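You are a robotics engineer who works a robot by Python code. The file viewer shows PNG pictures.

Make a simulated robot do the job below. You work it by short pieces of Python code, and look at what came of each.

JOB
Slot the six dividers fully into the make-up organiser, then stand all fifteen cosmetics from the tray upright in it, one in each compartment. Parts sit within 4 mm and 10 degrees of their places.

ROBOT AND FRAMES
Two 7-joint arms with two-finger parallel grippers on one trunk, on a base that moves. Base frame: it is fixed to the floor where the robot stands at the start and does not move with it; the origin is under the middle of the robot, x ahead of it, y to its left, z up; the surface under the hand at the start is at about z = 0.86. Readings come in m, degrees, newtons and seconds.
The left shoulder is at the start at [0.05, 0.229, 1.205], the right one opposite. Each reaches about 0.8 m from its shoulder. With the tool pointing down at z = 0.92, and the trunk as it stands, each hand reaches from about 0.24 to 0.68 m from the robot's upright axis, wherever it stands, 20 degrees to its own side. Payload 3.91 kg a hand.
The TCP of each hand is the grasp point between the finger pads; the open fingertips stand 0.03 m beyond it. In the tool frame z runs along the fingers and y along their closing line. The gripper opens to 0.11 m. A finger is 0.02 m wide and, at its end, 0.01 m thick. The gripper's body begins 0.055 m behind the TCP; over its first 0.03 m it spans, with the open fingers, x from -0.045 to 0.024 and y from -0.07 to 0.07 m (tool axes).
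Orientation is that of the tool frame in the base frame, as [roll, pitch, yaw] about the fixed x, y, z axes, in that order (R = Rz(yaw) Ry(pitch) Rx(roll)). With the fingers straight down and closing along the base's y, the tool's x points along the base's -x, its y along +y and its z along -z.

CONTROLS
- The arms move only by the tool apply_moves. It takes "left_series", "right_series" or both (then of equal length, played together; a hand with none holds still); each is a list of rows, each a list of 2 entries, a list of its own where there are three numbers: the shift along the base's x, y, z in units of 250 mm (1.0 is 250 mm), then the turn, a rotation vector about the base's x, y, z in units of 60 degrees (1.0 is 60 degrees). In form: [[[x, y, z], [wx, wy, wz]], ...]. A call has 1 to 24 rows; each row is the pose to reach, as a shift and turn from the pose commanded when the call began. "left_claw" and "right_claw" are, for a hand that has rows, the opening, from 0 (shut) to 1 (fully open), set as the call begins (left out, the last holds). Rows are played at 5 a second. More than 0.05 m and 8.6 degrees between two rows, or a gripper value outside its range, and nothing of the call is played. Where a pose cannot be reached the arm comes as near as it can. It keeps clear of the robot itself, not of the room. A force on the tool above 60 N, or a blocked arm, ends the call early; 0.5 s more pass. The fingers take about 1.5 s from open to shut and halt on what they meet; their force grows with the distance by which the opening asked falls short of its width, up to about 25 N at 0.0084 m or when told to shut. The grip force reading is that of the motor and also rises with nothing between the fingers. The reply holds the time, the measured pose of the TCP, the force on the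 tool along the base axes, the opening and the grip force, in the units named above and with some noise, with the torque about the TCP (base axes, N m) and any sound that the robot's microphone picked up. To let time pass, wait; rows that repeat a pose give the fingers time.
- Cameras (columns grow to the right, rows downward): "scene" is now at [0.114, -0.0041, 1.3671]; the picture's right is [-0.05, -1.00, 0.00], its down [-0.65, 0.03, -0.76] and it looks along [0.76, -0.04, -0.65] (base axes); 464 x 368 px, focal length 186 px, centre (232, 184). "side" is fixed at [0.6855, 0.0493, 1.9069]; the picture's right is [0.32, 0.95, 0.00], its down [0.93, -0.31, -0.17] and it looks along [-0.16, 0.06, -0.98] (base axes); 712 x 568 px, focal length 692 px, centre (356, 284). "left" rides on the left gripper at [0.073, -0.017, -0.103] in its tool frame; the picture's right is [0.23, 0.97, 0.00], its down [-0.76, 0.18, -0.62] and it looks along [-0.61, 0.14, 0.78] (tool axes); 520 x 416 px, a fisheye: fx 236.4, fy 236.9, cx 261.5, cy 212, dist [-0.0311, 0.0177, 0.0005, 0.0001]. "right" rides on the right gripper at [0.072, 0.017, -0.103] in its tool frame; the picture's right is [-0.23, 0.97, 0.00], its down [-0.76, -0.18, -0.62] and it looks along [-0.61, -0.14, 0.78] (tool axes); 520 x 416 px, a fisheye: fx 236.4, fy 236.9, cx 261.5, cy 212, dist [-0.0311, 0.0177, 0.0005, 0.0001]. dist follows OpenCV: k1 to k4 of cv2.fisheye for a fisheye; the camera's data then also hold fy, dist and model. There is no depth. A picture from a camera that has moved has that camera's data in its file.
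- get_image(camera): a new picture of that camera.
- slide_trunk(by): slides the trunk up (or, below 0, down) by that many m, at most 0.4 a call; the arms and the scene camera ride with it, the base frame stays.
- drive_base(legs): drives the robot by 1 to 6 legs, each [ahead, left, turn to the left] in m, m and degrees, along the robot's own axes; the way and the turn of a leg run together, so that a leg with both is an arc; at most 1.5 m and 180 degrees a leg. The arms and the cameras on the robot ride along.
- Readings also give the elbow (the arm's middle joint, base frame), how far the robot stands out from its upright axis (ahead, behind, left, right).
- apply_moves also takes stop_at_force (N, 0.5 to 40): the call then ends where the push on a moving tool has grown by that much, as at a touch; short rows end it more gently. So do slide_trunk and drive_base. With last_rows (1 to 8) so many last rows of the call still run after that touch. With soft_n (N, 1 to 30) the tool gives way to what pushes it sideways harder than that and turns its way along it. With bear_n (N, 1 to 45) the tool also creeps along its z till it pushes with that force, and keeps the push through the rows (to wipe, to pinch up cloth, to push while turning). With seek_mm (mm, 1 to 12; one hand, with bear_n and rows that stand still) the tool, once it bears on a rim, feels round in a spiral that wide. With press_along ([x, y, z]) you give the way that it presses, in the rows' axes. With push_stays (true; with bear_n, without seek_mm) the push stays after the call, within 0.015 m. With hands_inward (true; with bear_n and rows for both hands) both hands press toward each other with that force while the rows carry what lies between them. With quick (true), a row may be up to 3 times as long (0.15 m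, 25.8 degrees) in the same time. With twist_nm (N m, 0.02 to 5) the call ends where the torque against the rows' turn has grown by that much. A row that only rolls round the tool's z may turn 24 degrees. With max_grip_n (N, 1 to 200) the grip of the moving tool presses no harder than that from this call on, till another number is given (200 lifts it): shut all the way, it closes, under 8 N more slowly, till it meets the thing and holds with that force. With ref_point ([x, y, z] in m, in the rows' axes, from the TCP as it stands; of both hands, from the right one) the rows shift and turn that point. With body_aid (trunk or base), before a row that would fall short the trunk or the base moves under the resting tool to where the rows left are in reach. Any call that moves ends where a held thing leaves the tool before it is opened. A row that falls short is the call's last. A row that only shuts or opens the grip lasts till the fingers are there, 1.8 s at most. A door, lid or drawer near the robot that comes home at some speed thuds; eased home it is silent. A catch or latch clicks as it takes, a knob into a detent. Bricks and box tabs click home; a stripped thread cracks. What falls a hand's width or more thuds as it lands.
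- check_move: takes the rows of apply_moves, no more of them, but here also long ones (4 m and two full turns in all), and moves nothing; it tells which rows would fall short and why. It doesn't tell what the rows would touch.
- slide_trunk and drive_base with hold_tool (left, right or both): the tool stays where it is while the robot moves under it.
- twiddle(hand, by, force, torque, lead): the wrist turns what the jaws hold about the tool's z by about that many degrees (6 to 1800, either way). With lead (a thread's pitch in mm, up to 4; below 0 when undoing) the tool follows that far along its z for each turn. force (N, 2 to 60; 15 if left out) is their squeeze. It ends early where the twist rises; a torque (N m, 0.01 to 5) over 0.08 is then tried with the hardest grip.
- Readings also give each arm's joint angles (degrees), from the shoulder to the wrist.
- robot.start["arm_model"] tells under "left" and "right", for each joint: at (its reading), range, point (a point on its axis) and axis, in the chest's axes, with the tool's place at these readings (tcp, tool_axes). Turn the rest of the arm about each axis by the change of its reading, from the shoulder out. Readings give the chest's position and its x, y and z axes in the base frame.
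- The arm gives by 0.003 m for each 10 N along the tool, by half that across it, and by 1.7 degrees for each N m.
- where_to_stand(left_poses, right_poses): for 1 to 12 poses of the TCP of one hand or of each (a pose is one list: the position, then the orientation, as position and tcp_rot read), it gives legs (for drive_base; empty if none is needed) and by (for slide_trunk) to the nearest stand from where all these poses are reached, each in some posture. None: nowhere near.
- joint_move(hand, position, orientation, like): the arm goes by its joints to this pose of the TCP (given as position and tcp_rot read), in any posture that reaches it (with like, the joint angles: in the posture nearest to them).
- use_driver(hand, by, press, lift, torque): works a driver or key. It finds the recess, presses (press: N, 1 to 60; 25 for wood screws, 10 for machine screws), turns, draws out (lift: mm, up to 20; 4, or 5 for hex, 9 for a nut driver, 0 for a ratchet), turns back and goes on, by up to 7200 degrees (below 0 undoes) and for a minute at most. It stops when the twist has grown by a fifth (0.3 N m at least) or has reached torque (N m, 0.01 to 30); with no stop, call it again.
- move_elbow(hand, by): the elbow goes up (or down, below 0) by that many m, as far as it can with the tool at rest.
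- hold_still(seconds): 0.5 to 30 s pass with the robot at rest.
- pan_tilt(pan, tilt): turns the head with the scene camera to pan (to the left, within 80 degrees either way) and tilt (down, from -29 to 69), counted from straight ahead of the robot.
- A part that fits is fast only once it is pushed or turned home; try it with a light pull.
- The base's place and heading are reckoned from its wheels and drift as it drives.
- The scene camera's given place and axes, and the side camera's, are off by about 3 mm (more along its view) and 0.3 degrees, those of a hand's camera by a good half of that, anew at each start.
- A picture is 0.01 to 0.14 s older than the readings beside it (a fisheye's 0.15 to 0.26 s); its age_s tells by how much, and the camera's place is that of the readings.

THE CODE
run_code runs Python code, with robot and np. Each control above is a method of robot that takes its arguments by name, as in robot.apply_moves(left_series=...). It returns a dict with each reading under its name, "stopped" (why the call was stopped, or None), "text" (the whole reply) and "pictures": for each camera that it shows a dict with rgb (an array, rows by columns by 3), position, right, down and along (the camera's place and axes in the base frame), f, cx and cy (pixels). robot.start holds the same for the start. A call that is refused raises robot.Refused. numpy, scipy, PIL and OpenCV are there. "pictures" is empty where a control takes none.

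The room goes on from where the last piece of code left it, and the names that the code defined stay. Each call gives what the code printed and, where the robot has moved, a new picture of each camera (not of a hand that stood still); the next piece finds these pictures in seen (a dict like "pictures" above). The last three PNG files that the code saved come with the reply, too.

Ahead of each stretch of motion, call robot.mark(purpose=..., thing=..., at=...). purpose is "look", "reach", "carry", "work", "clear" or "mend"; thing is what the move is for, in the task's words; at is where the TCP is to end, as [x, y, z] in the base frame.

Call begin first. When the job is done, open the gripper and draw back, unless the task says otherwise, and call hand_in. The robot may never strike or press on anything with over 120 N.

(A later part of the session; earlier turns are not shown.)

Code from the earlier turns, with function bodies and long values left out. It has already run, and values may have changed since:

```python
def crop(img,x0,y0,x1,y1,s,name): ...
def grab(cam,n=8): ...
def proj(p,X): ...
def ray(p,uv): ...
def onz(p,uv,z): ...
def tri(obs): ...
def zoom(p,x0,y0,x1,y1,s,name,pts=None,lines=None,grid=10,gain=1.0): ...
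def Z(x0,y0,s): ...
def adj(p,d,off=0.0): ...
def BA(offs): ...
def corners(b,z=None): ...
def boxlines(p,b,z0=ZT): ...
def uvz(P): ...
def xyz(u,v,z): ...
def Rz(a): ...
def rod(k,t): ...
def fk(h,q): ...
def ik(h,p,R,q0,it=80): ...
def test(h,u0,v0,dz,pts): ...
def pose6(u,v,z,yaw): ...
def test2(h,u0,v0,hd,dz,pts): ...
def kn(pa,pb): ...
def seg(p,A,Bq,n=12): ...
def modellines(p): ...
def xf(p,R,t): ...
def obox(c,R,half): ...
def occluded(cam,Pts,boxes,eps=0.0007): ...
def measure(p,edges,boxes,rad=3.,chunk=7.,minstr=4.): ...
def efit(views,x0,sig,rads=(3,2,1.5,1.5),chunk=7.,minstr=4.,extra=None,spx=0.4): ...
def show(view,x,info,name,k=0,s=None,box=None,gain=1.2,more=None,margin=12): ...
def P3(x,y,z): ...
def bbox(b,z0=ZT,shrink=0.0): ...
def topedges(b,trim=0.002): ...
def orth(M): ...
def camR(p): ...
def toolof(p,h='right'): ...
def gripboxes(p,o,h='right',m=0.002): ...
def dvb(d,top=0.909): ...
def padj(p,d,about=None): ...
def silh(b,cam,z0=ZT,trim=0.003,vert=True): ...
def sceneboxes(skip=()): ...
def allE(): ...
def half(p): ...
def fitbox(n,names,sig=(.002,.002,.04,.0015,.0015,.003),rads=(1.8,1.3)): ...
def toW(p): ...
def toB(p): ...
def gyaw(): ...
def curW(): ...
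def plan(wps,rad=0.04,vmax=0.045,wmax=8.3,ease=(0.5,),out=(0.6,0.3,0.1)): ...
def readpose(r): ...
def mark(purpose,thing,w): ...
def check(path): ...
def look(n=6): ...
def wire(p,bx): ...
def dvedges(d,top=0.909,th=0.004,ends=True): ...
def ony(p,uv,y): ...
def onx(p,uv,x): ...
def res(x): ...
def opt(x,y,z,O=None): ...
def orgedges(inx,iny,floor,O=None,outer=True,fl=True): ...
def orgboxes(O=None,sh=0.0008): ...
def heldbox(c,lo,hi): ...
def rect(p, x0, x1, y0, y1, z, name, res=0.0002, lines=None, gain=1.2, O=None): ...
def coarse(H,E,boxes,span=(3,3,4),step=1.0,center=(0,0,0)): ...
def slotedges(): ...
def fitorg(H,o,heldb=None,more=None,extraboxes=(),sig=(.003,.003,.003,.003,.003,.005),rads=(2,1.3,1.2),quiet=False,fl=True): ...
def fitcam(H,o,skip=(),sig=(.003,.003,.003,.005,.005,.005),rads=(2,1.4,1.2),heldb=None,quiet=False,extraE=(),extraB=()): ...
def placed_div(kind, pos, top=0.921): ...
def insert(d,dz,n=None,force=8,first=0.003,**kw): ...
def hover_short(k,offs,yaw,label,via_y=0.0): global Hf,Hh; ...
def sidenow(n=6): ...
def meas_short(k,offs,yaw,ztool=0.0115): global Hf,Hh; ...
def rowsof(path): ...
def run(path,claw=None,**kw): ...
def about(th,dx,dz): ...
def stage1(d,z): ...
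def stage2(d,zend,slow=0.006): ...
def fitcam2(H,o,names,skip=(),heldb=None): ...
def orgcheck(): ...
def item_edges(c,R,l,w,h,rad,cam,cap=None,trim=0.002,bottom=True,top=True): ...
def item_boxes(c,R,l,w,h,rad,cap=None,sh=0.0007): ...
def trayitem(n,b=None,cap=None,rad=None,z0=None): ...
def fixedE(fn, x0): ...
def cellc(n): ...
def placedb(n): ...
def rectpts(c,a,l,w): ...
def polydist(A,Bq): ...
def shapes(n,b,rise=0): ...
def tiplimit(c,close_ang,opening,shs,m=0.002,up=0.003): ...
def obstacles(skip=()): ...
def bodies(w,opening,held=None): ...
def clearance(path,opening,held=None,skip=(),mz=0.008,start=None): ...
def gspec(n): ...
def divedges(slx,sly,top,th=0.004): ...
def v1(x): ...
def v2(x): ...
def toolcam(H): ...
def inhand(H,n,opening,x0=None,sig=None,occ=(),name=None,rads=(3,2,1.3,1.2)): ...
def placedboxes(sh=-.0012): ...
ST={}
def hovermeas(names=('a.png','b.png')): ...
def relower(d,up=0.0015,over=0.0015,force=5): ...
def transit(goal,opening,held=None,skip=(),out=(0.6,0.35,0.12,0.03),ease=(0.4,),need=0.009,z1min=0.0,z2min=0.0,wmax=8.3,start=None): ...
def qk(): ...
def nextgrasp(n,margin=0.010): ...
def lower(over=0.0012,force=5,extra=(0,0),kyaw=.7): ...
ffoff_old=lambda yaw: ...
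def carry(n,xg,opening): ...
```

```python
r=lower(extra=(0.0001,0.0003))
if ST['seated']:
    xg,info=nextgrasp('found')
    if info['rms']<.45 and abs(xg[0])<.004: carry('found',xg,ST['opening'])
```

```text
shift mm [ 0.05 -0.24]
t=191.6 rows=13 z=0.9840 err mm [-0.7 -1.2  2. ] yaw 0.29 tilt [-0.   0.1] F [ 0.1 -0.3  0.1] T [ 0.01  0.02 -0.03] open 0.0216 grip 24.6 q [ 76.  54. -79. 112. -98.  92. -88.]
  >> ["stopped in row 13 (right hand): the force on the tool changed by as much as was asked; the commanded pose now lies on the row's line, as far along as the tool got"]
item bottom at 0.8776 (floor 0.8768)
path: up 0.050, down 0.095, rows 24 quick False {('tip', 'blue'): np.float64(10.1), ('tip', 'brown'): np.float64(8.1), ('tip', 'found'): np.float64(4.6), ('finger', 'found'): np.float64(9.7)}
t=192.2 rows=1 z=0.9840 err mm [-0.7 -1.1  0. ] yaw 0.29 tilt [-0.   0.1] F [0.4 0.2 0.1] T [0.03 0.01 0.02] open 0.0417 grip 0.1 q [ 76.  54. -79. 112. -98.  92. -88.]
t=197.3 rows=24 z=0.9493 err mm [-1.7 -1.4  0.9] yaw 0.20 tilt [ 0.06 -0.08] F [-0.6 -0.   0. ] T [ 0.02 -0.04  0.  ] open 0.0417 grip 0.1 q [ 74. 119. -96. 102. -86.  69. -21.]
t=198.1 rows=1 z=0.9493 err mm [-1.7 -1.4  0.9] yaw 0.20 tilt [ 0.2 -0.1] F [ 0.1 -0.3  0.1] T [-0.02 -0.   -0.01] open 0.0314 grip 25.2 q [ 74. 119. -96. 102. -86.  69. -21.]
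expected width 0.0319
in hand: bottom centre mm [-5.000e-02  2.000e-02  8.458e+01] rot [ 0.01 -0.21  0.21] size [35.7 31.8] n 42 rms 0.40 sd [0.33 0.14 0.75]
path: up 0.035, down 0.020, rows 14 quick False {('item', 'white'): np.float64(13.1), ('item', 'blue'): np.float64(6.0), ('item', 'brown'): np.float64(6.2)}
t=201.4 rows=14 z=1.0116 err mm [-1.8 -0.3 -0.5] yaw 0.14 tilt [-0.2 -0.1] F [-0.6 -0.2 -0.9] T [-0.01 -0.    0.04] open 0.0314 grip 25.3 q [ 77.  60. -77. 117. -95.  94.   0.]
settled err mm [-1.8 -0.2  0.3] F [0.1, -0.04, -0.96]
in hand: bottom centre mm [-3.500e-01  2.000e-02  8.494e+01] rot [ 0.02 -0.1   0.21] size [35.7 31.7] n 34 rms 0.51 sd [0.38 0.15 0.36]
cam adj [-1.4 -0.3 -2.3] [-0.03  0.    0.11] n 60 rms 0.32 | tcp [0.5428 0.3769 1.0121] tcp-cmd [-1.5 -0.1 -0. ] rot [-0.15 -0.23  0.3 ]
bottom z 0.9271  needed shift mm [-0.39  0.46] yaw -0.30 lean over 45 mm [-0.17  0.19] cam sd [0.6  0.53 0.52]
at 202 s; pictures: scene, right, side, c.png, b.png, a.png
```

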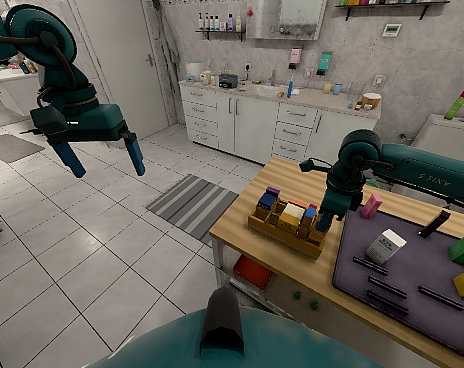

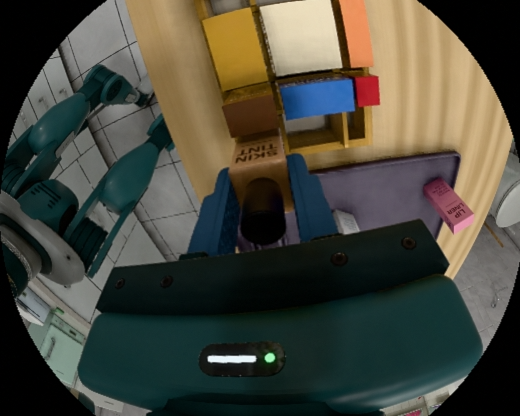

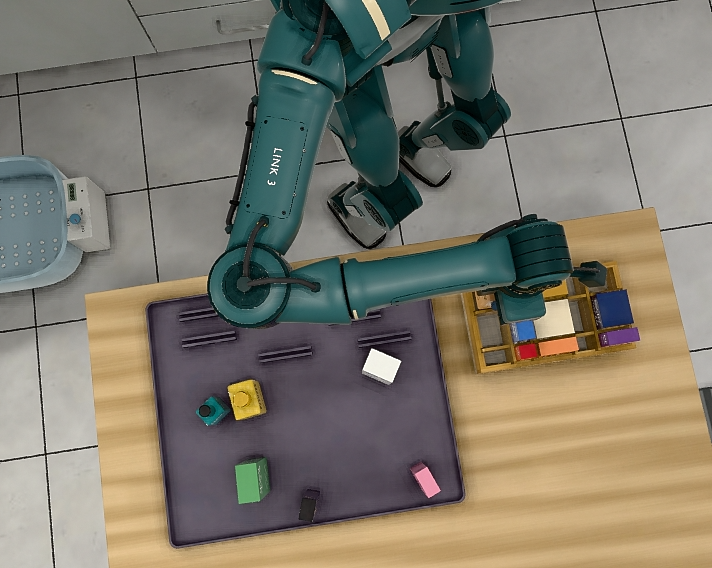

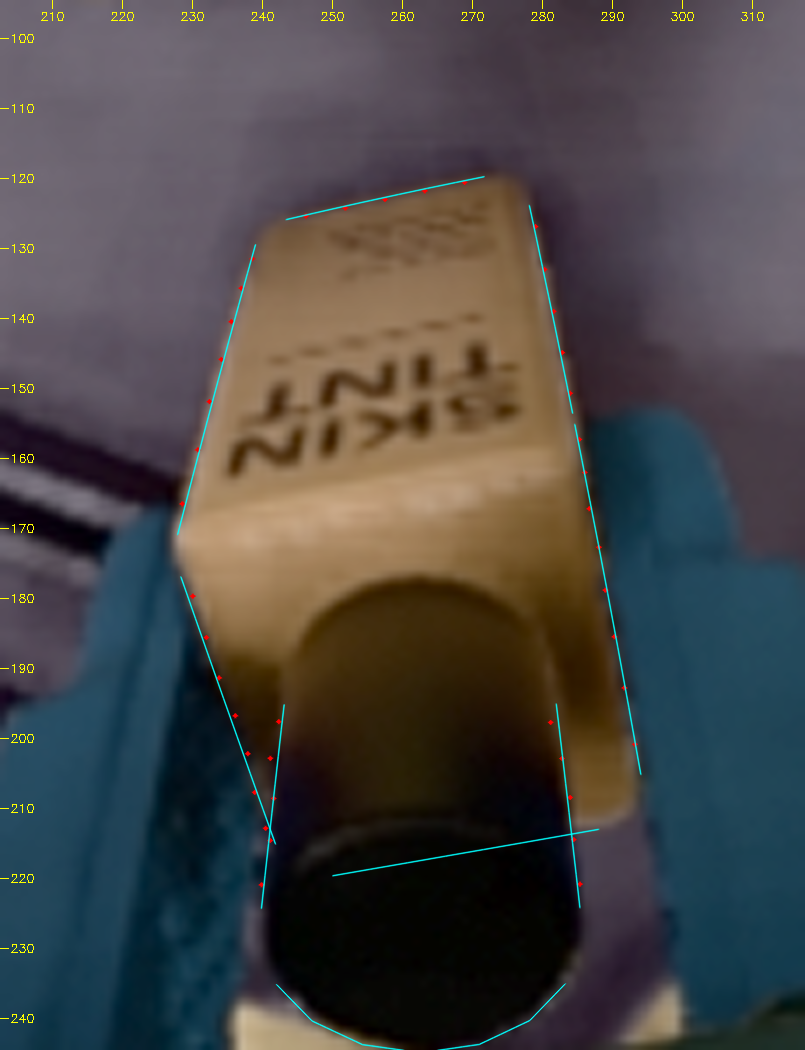

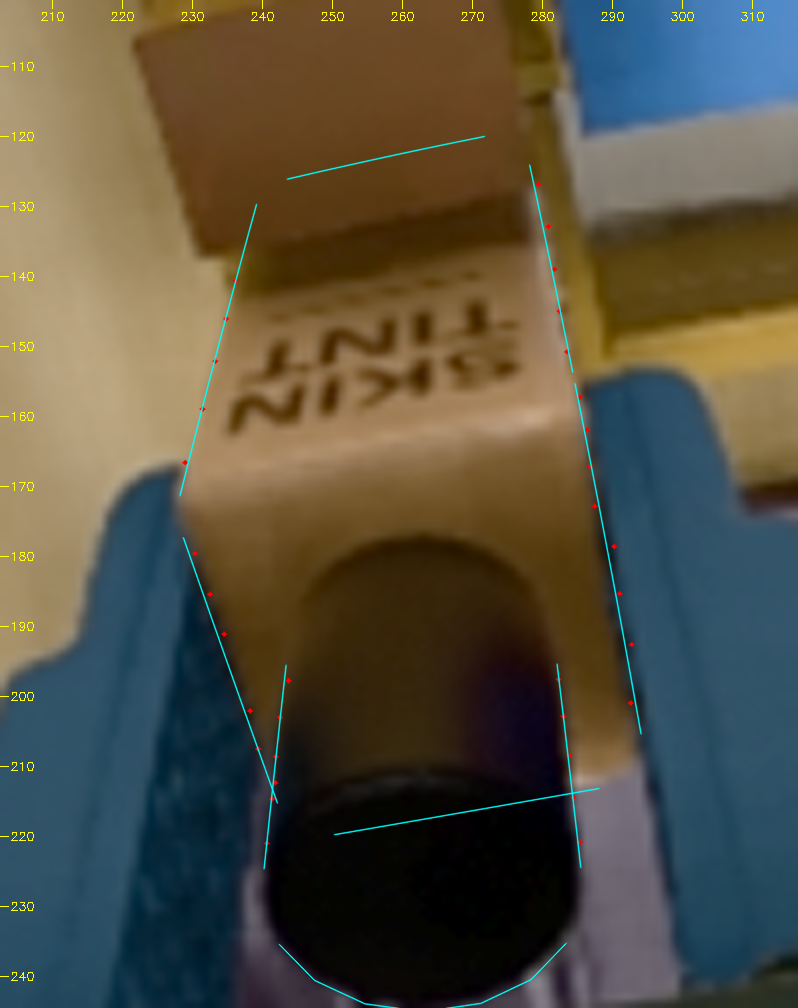

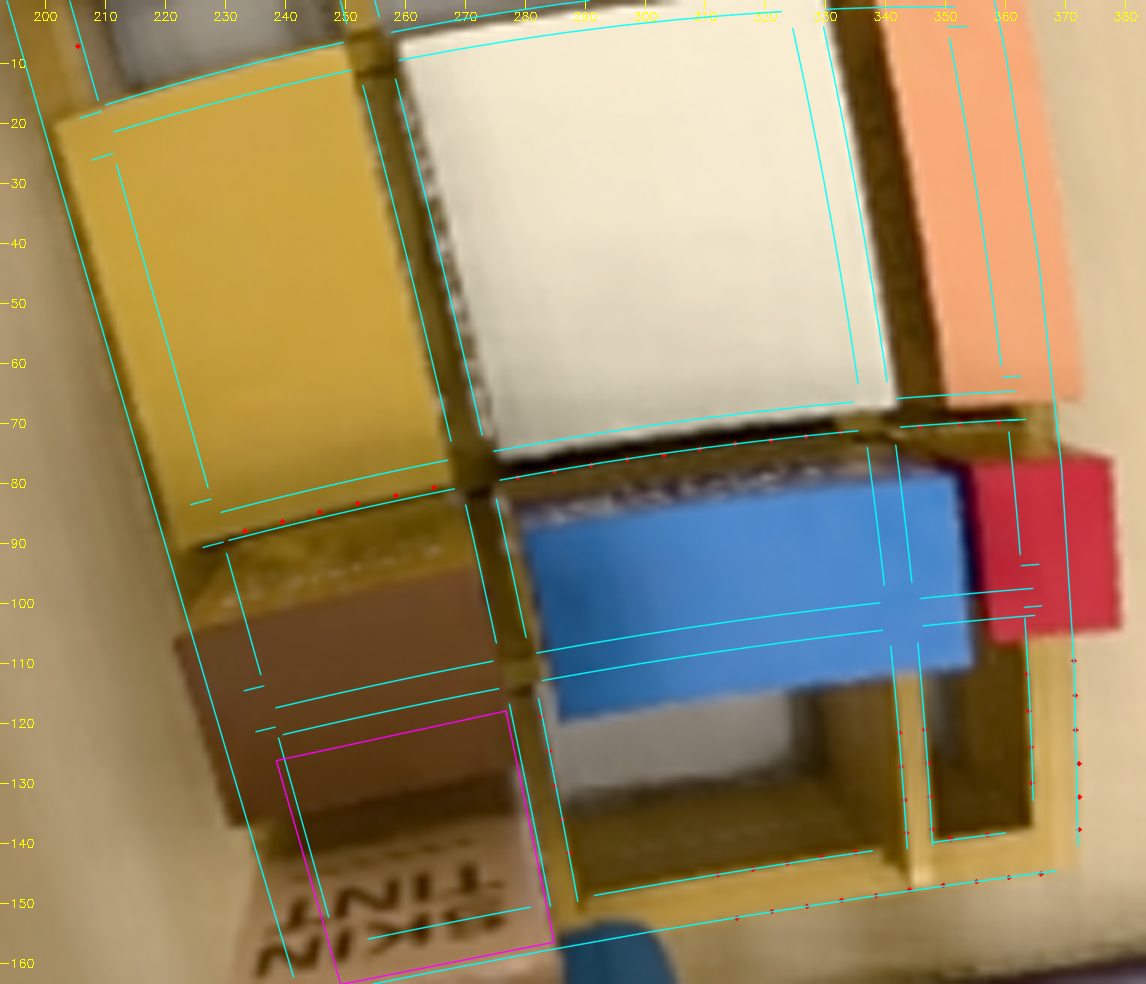

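```python
r=lower(extra=(0.00045,-0.0003))
if ST['seated']:
    xg,info=nextgrasp('pink')
    if info['rms']<.45 and abs(xg[0])<.004: carry('pink',xg,ST['opening'])
```

```text
shift mm [-0.53  0.28]
t=205.5 rows=13 z=0.9628 err mm [ 0.5 -0.   2.3] yaw 0.34 tilt [-0.2 -0.1] F [ 0.8 -0.4  0.9] T [-0.02  0.04 -0.01] open 0.0314 grip 25.3 q [  72.   60.  -80.  116. -101.   89.   -0.]
  >> ["stopped in row 13 (right hand): the force on the tool changed by as much as was asked; the commanded pose now lies on the row's line, as far along as the tool got"]
item bottom at 0.8779 (floor 0.8768)
path: up 0.080, down 0.065, rows 15 quick False {('tip', 'brown'): np.float64(14.1), ('tip', 'found'): np.float64(1.7), ('finger', 'brown'): np.float64(13.6), ('finger', 'found'): np.float64(7.6), ('tip', 'blue'): np.float64(13.9), ('finger', 'blue'): np.float64(13.4), ('tip', 'pink'): np.float64(9.5)}
t=206.3 rows=1 z=0.9628 err mm [0.3 0.3 0. ] yaw 0.34 tilt [-0.1 -0.1] F [ 0.3 -1.  -0.6] T [0.02 0.02 0.02] open 0.0394 grip 0.1 q [  72.   60.  -80.  116. -101.   89.   -0.]
t=209.7 rows=15 z=0.9556 err mm [-1.2 -0.2 -1.9] yaw 0.10 tilt [-0.26  0.11] F [-1.5  0.4  0.3] T [0.02 0.01 0.01] open 0.0394 grip 0.1 q [ 72.  59. -73.  61. -99.  86.  15.]
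t=210.5 rows=1 z=0.9574 err mm [-0.  -0.4 -0.1] yaw 0.20 tilt [-0.32 -0.02] F [-0.1 -0.6  1.4] T [-0.01 -0.02  0.02] open 0.0176 grip 25.1 q [ 72.  59. -73.  61. -99.  86.  15.]
expected width 0.0189
in hand: bottom centre mm [ 0.56 -0.45 94.33] rot [ 0.29  0.02 -0.06] size [35.2 18.6] n 39 rms 0.29 sd [0.35 0.14 0.64]
path: up 0.035, down 0.020, rows 13 quick False {('item', 'red'): np.float64(7.0), ('item', 'blue'): np.float64(8.0)}
t=213.3 rows=13 z=1.0214 err mm [-1.4  0.  -0.4] yaw 0.32 tilt [ 0.  -0.1] F [-0.3  0.1 -0.2] T [0.   0.03 0.  ] open 0.0175 grip 24.7 q [ 76.  57. -73.  98. -97.  96. -16.]
settled err mm [-1.4  0.1 -0.5] F [-0.12, 0.25, -0.67]
in hand: bottom centre mm [ 0.39 -0.59 94.39] rot [ 0.45 -0.06 -0.11] size [35.2 18.5] n 36 rms 0.27 sd [0.39 0.13 0.33]
cam adj [-2.3 -1.  -1.9] [-0.02 -0.07 -0.17] n 89 rms 0.21 | tcp [0.6296 0.3772 1.0222] tcp-cmd [-1.2  0.7  0.4] rot [ 0.04 -0.41  0.08]
bottom z 0.9278  needed shift mm [-0.82 -0.78] yaw -0.13 lean over 45 mm [0.03 0.02] cam sd [0.53 0.51 0.29]
at 214 s; pictures: scene, right, side, c.png, b.png, a.png
```

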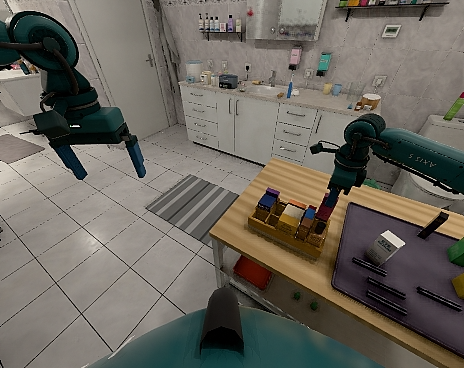

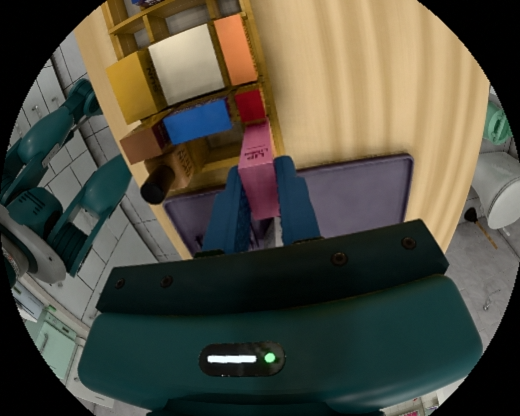

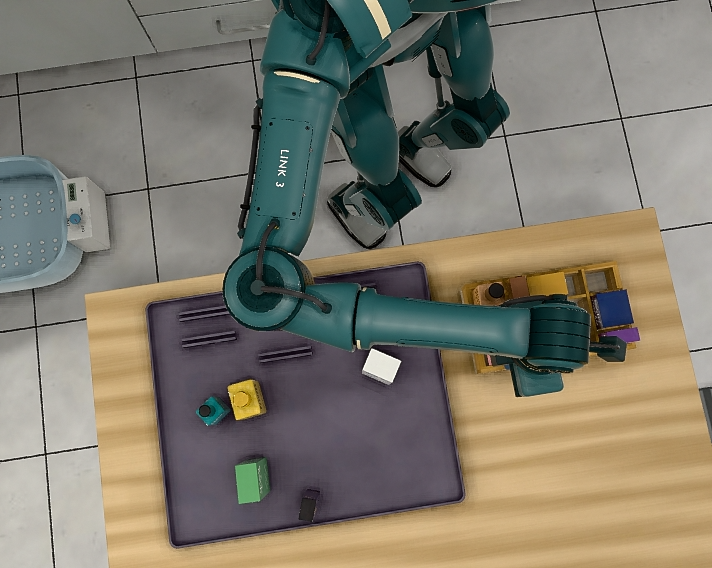

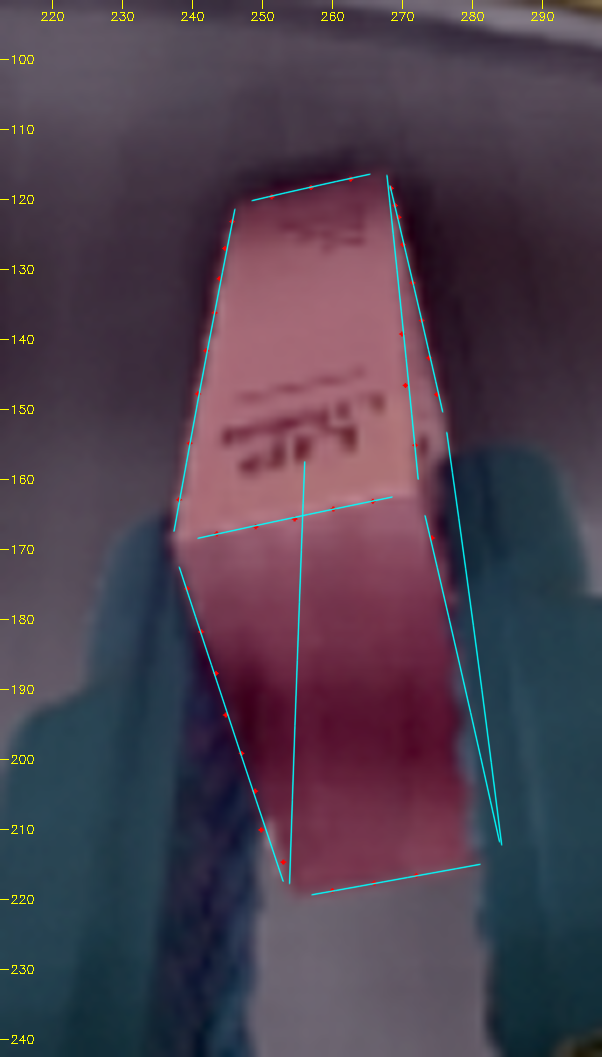

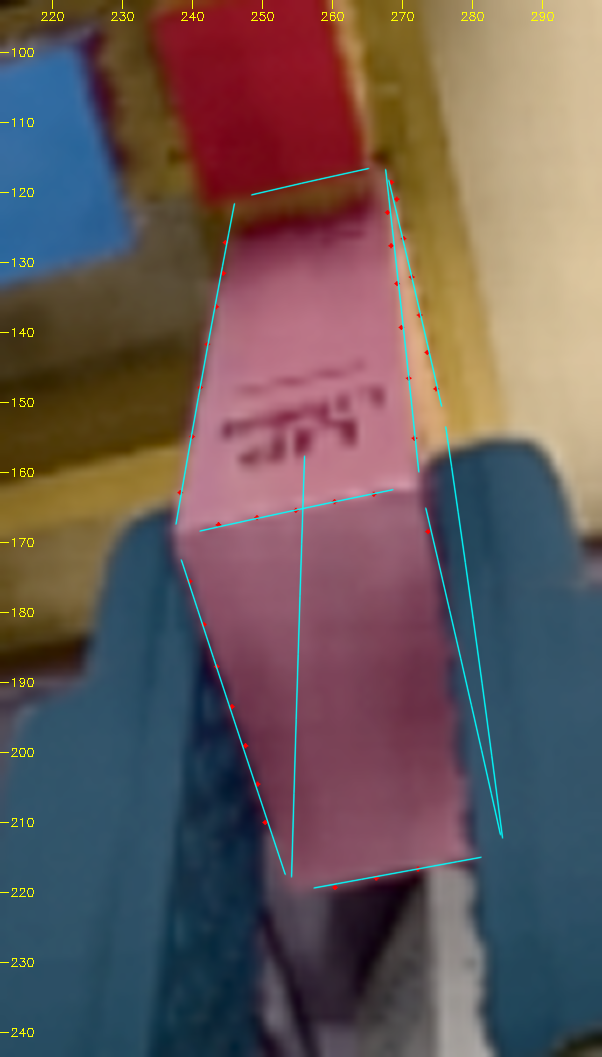

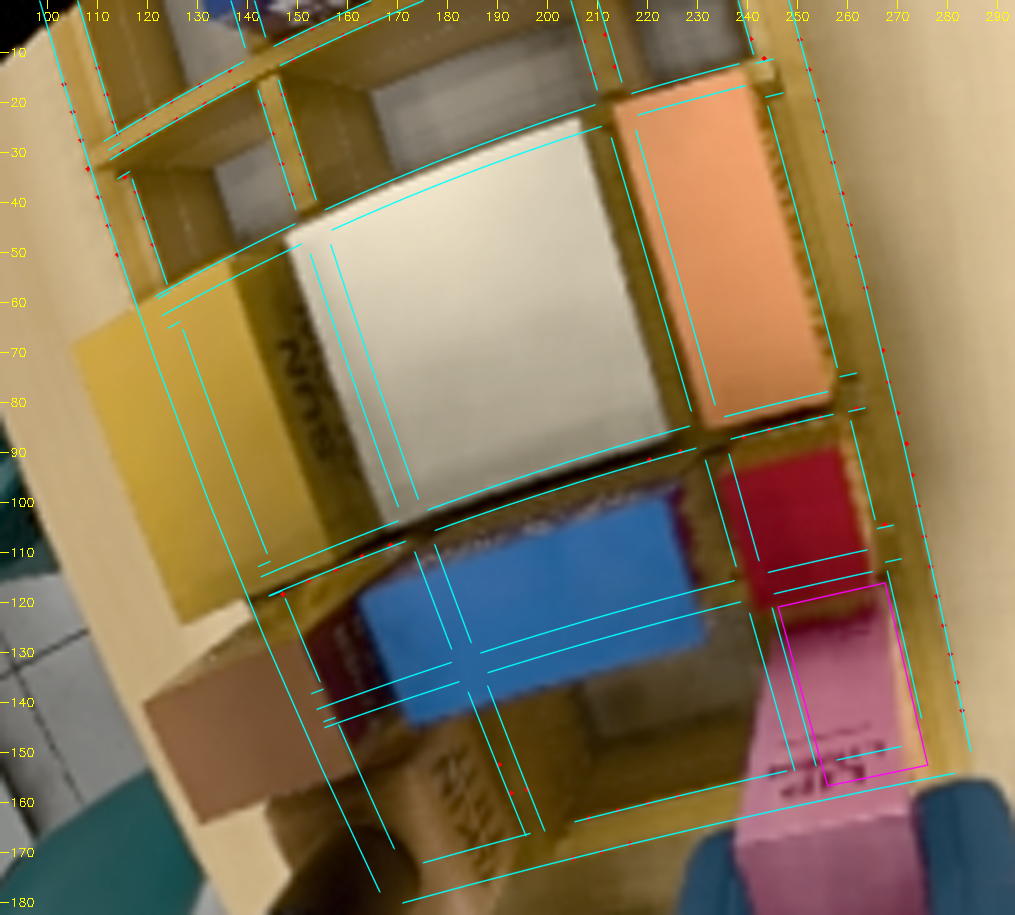

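```python
r=lower(extra=(0.0003,0.0))
if ST['seated']:
    xg,info=nextgrasp('yellow')
```

```text
shift mm [-0.93 -0.54]
t=216.7 rows=13 z=0.9710 err mm [ 0.5 -0.4  1. ] yaw 0.31 tilt [ 0.  -0.1] F [-0.6 -1.   3.4] T [-0.07 -0.    0.02] open 0.0175 grip 25.1 q [  70.   57.  -75.   98. -101.   90.  -16.]
item bottom at 0.8766 (floor 0.8768)
path: up 0.035, down 0.050, rows 13 quick False {('tip', 'pink'): np.float64(5.0), ('tip', 'yellow'): np.float64(4.2)}
t=217.3 rows=1 z=0.9692 err mm [-0.3 -0.7 -0.8] yaw 0.31 tilt [ 0.  -0.1] F [-0.2  0.4  0.9] T [-0.03  0.   -0.03] open 0.0316 grip 0.1 q [  70.   57.  -75.   98. -101.   90.  -16.]
t=220.1 rows=13 z=0.9682 err mm [-1.9 -0.5 -0.9] yaw 0.30 tilt [-0.09 -0.11] F [ 0.   0.3 -0.7] T [ 0.02 -0.02  0.03] open 0.0316 grip 0.1 q [ 64. 106. -82.  97. -85.  72. -73.]
t=220.9 rows=1 z=0.9682 err mm [-1.8 -0.4 -0.9] yaw 0.30 tilt [-0.09 -0.11] F [ 0.   0.4 -0.6] T [-0.01  0.04  0.01] open 0.0209 grip 25.1 q [ 64. 106. -82.  97. -85.  72. -73.]
expected width 0.0213
in hand: bottom centre mm [  0.14  -0.2  105.55] rot [ 0.14 -0.43  0.33] size [35.6 48.6] n 28 rms 0.25 sd [0.27 0.19 0.65]
at 221 s; pictures: scene, right, side, c.png
```

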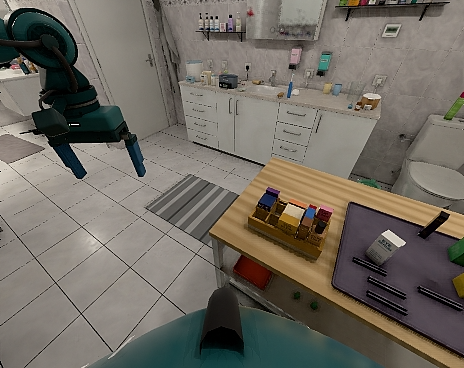

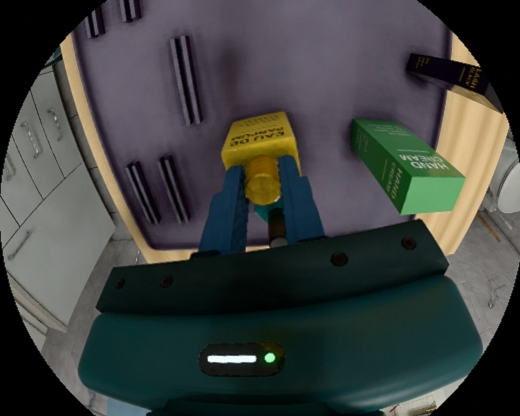

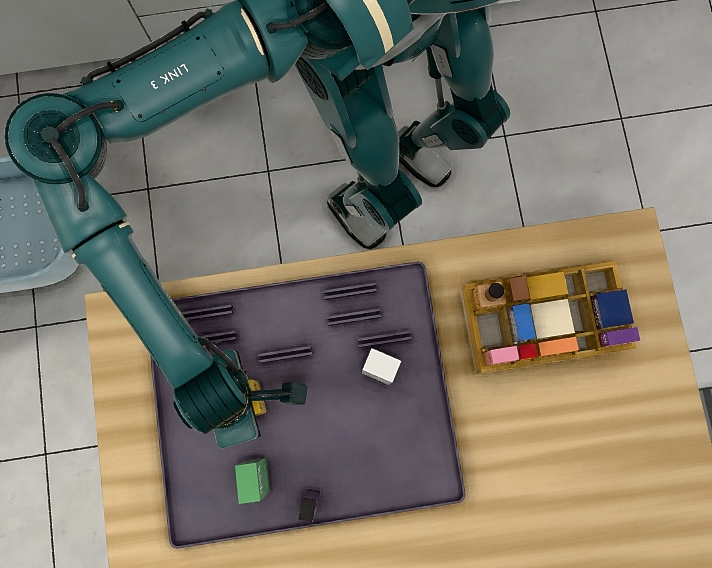

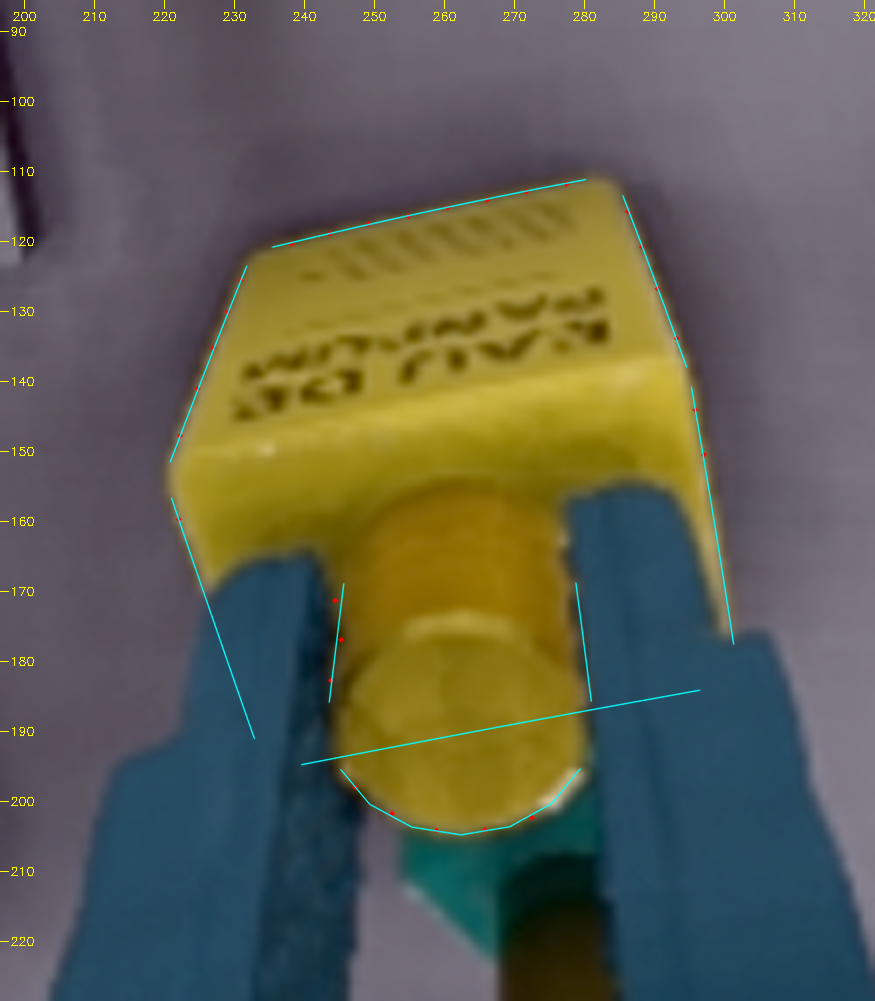

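```python
carry('yellow',xg,ST['opening'])
```

```text
path: up 0.095, down 0.065, rows 15 quick False {('item', 'teal'): np.float64(13.4), ('item', 'found'): np.float64(7.7), ('item', 'brown'): np.float64(7.9), ('item', 'pink'): np.float64(3.3), ('item', 'blue'): np.float64(6.2), ('item', 'red'): np.float64(6.3)}
t=224.2 rows=15 z=1.0326 err mm [-0.1 -0.4 -0.5] yaw 0.12 tilt [0.1 0.2] F [-0.7  1.1 -2. ] T [ 0.   -0.01 -0.01] open 0.0209 grip 25.4 q [ 73.  58. -68. 107. -96. 100.  -8.]
settled err mm [-0.  -0.4 -0.4] F [0.15, -0.05, -1.51]
in hand: bottom centre mm [  0.24  -0.21 105.62] rot [ 0.31 -0.4  -0.11] size [35.6 48.6] n 15 rms 0.39 sd [0.38 0.22 0.33]
cam adj [-1.6 -0.1 -2.5] [-0.03 -0.02 -0.09] n 46 rms 0.18 | tcp [0.5894 0.3772 1.0328] tcp-cmd [-1.4  0.4 -0.2] rot [ 0.   -0.06 -0.07]
bottom z 0.9272  needed shift mm [-0.22 -0.69] yaw -0.38 lean over 45 mm [0.19 0.31] cam sd [0.64 0.64 0.33]
at 225 s; pictures: scene, right, side, b.png, a.png
```

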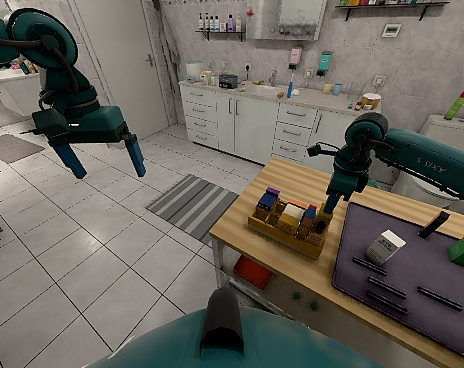

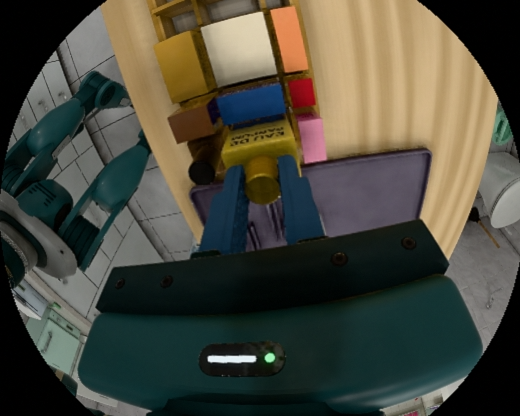

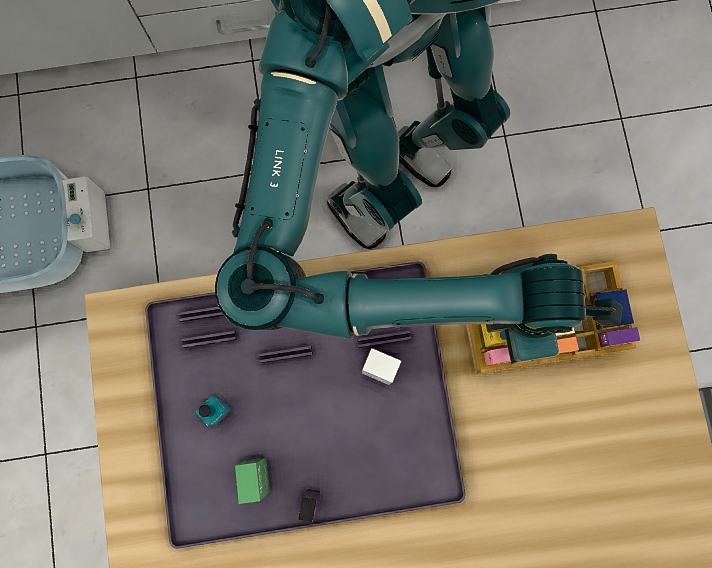

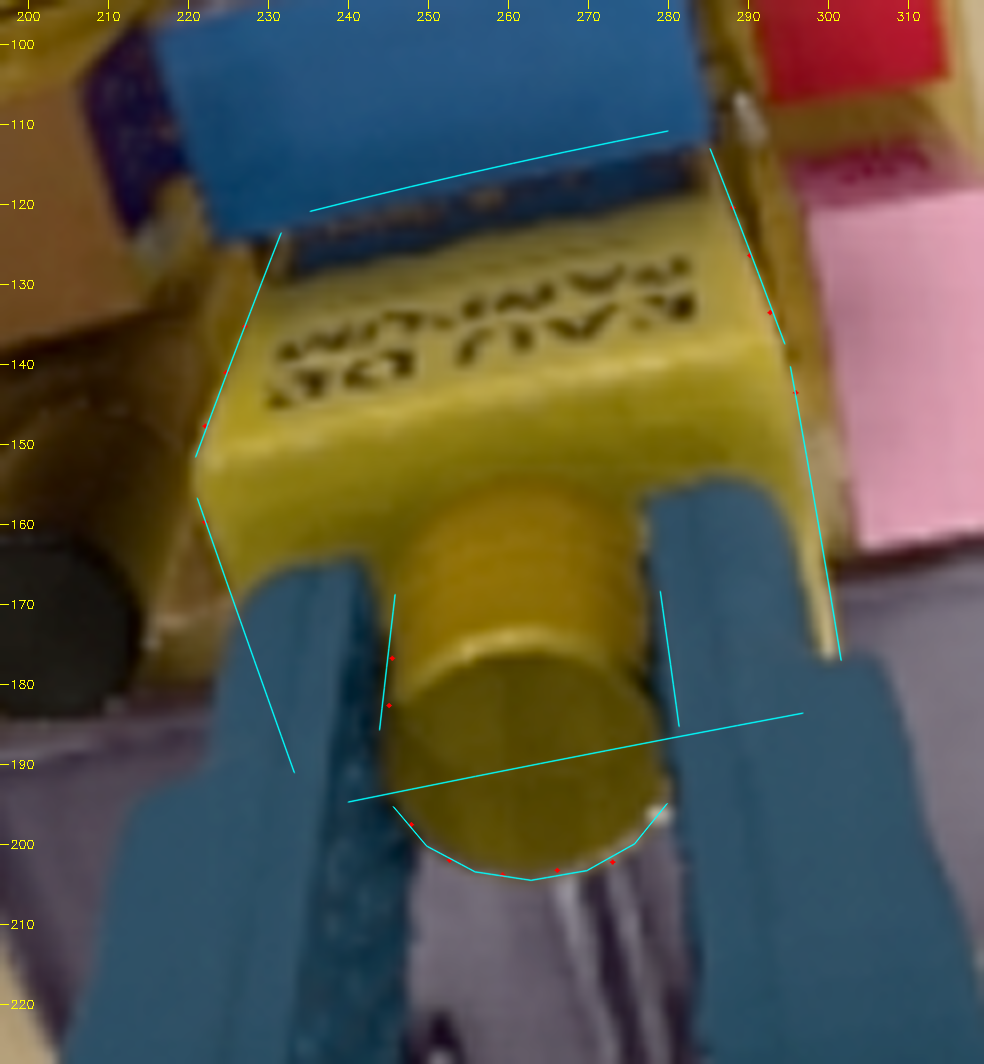

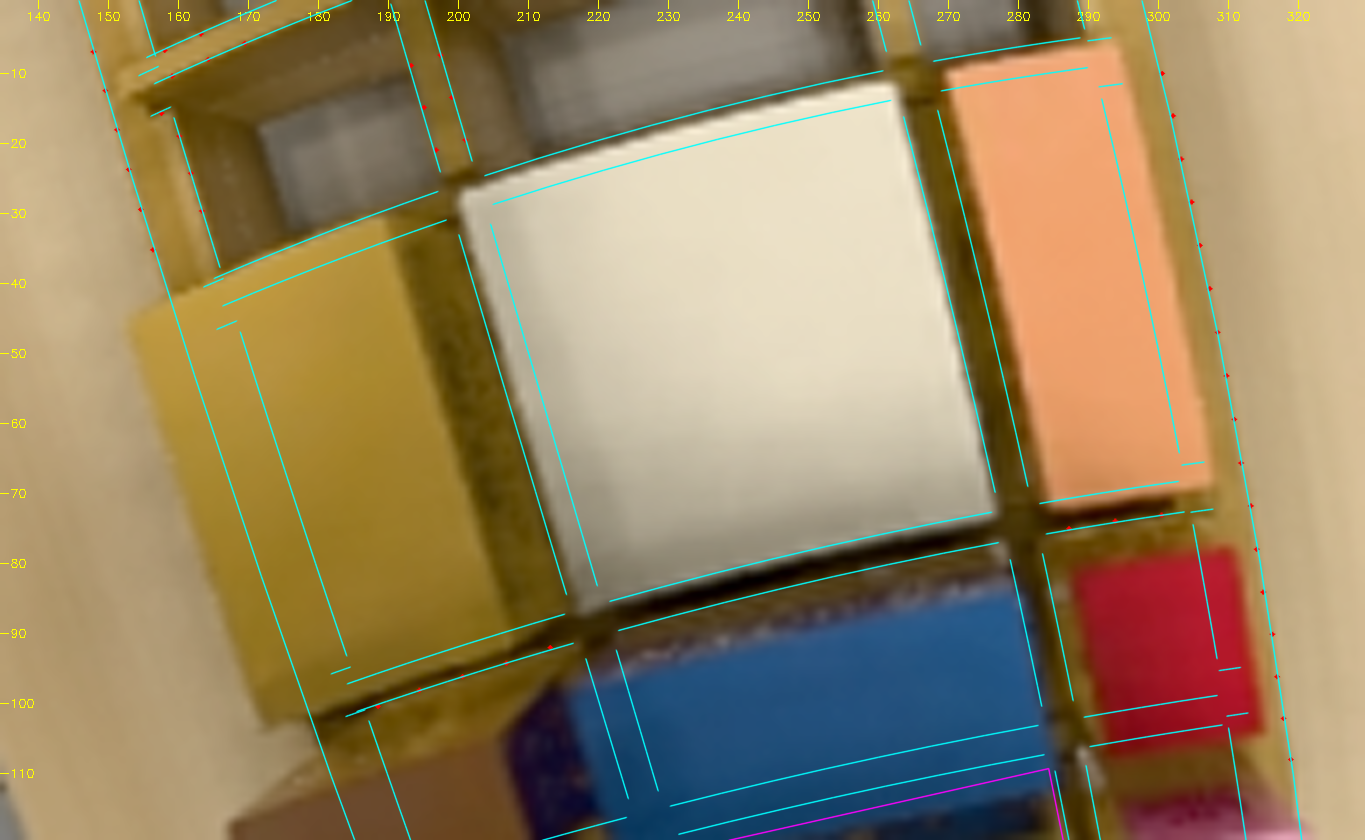

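```python
ST['dyaw']=-0.1
r=lower(extra=(-0.0007,0.0003))
if ST['seated']:
    xg,info=nextgrasp('teal')
```

```text
shift mm [-0.63 -0.4 ]
t=228.1 rows=13 z=0.9835 err mm [-0.4 -1.   2.3] yaw 0.19 tilt [-0.   0.1] F [ 0.8 -0.4  0.4] T [-0.04  0.02 -0.01] open 0.0209 grip 24.5 q [  68.   58.  -71.  107. -101.   94.   -9.]
  >> ["stopped in row 13 (right hand): the force on the tool changed by as much as was asked; the commanded pose now lies on the row's line, as far along as the tool got"]
item bottom at 0.8779 (floor 0.8768)
path: up 0.050, down 0.065, rows 15 quick False {('tip', 'blue'): np.float64(14.7), ('tip', 'found'): np.float64(6.8), ('tip', 'yellow'): np.float64(1.5), ('finger', 'found'): np.float64(6.9), ('tip', 'pink'): np.float64(4.8), ('tip', 'teal'): np.float64(5.4)}
t=228.7 rows=1 z=0.9835 err mm [-0.4 -1.   0. ] yaw 0.19 tilt [-0.   0.1] F [-1.2 -0.3  0.5] T [ 0.   -0.01  0.03] open 0.0288 grip 0.1 q [  68.   58.  -71.  107. -101.   94.   -9.]
t=231.8 rows=15 z=0.9590 err mm [-0.6  0.3 -0.4] yaw 0.20 tilt [ 0.14 -0.03] F [ 0.4  0.1 -0.5] T [0.01 0.   0.  ] open 0.0288 grip 0.1 q [ 65. 107. -87.  87. -81.  69. -21.]
t=232.6 rows=1 z=0.9590 err mm [-0.6  0.3 -0.4] yaw -0.10 tilt [0.03 0.14] F [ 0.4  0.3 -0.2] T [-0.02 -0.01  0.05] open 0.0156 grip 24.9 q [ 65. 107. -87.  87. -81.  69. -20.]
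expected width 0.0163
in hand: bottom centre mm [-2.700e-01  7.000e-02  9.599e+01] rot [-0.03 -0.35 -0.91] size [27.  31.9] n 21 rms 0.35 sd [0.34 0.16 0.75]
at 233 s; pictures: scene, right, side, c.png
```

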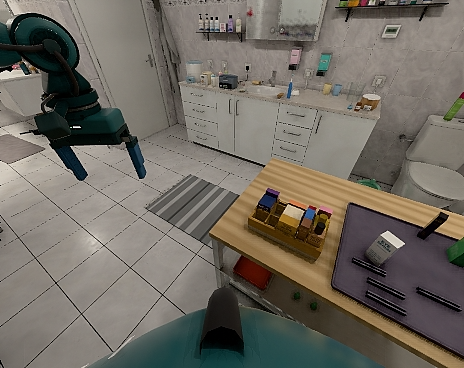

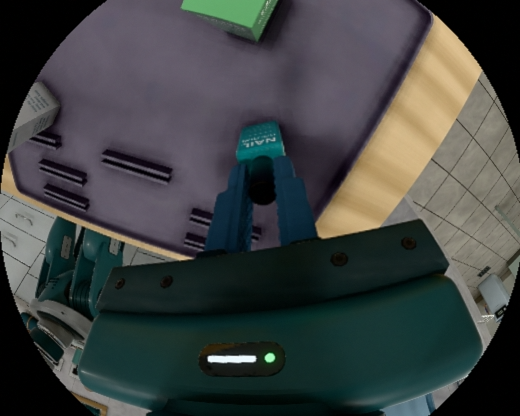

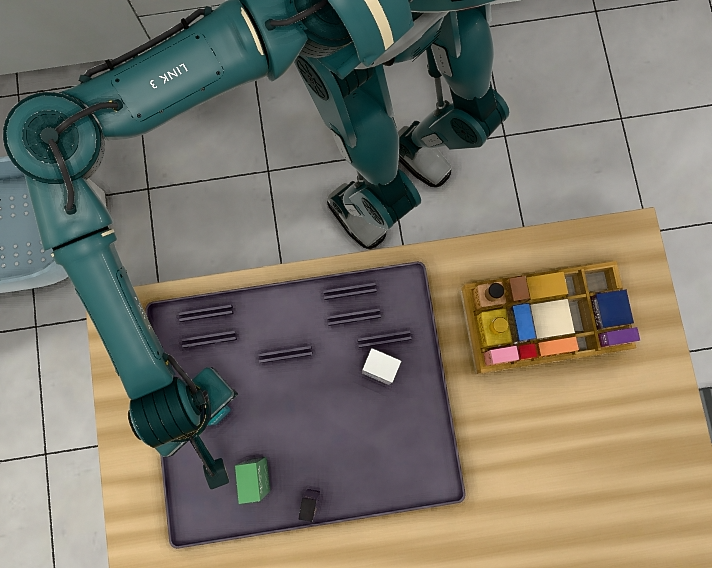

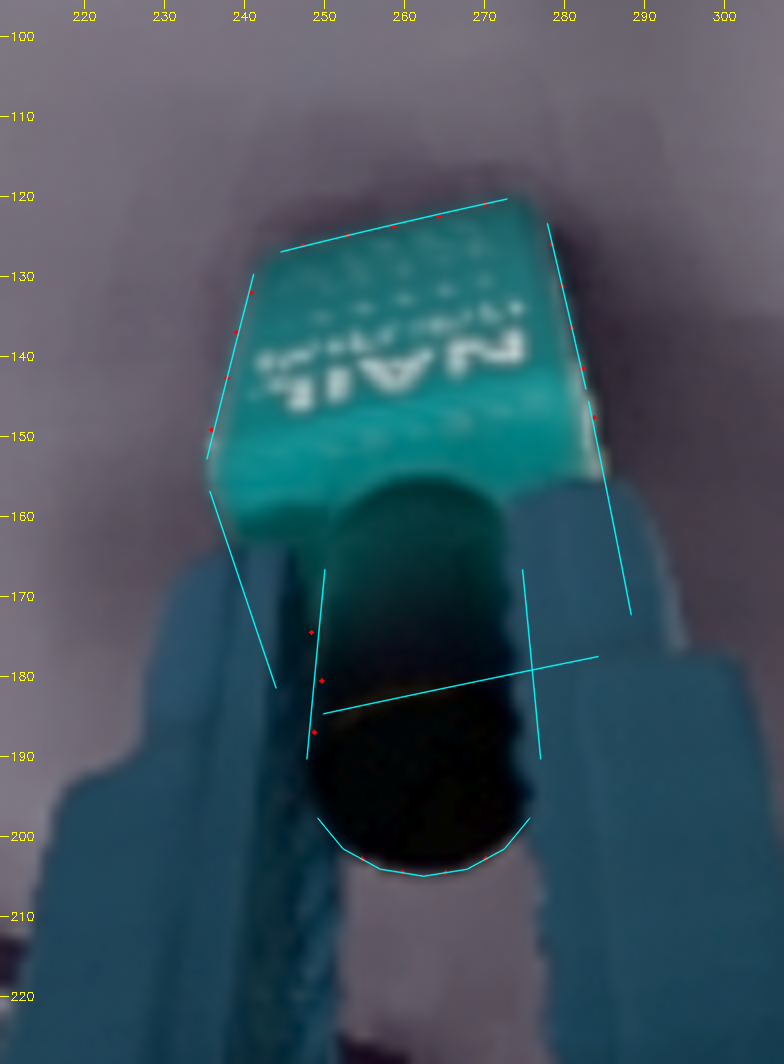

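```python
carry('teal',xg,ST['opening'])
```

```text
path: up 0.095, down 0.080, rows 20 quick False {('item', 'gold'): np.float64(6.4), ('item', 'navy'): np.float64(6.2), ('item', 'cream'): np.float64(6.2)}
t=236.8 rows=20 z=1.0225 err mm [-1.1 -0.4 -1. ] yaw 0.26 tilt [-0. -0.] F [ 0.4  0.2 -0.2] T [0.   0.04 0.  ] open 0.0156 grip 25.1 q [ 82.  37. -81.  98. -96.  95.   6.]
settled err mm [-1.1 -0.5 -0.9] F [0.15, -0.07, -0.36]
in hand: bottom centre mm [-0.29  0.13 96.07] rot [ 0.07 -0.33 -0.65] size [27.  31.9] n 23 rms 0.44 sd [0.24 0.15 0.36]
cam adj [-0.5 -2.8 -2.9] [-0.   -0.03 -0.05] n 97 rms 0.29 | tcp [0.5427 0.5037 1.0221] tcp-cmd [-1.4 -0.4 -1.4] rot [ 0.07 -0.29  0.16]
bottom z 0.9260  needed shift mm [-0.68  0.15] yaw 0.10 lean over 45 mm [-0.18  0.21] cam sd [0.55 0.6  0.33]
at 237 s; pictures: scene, right, side, b.png, a.png
```

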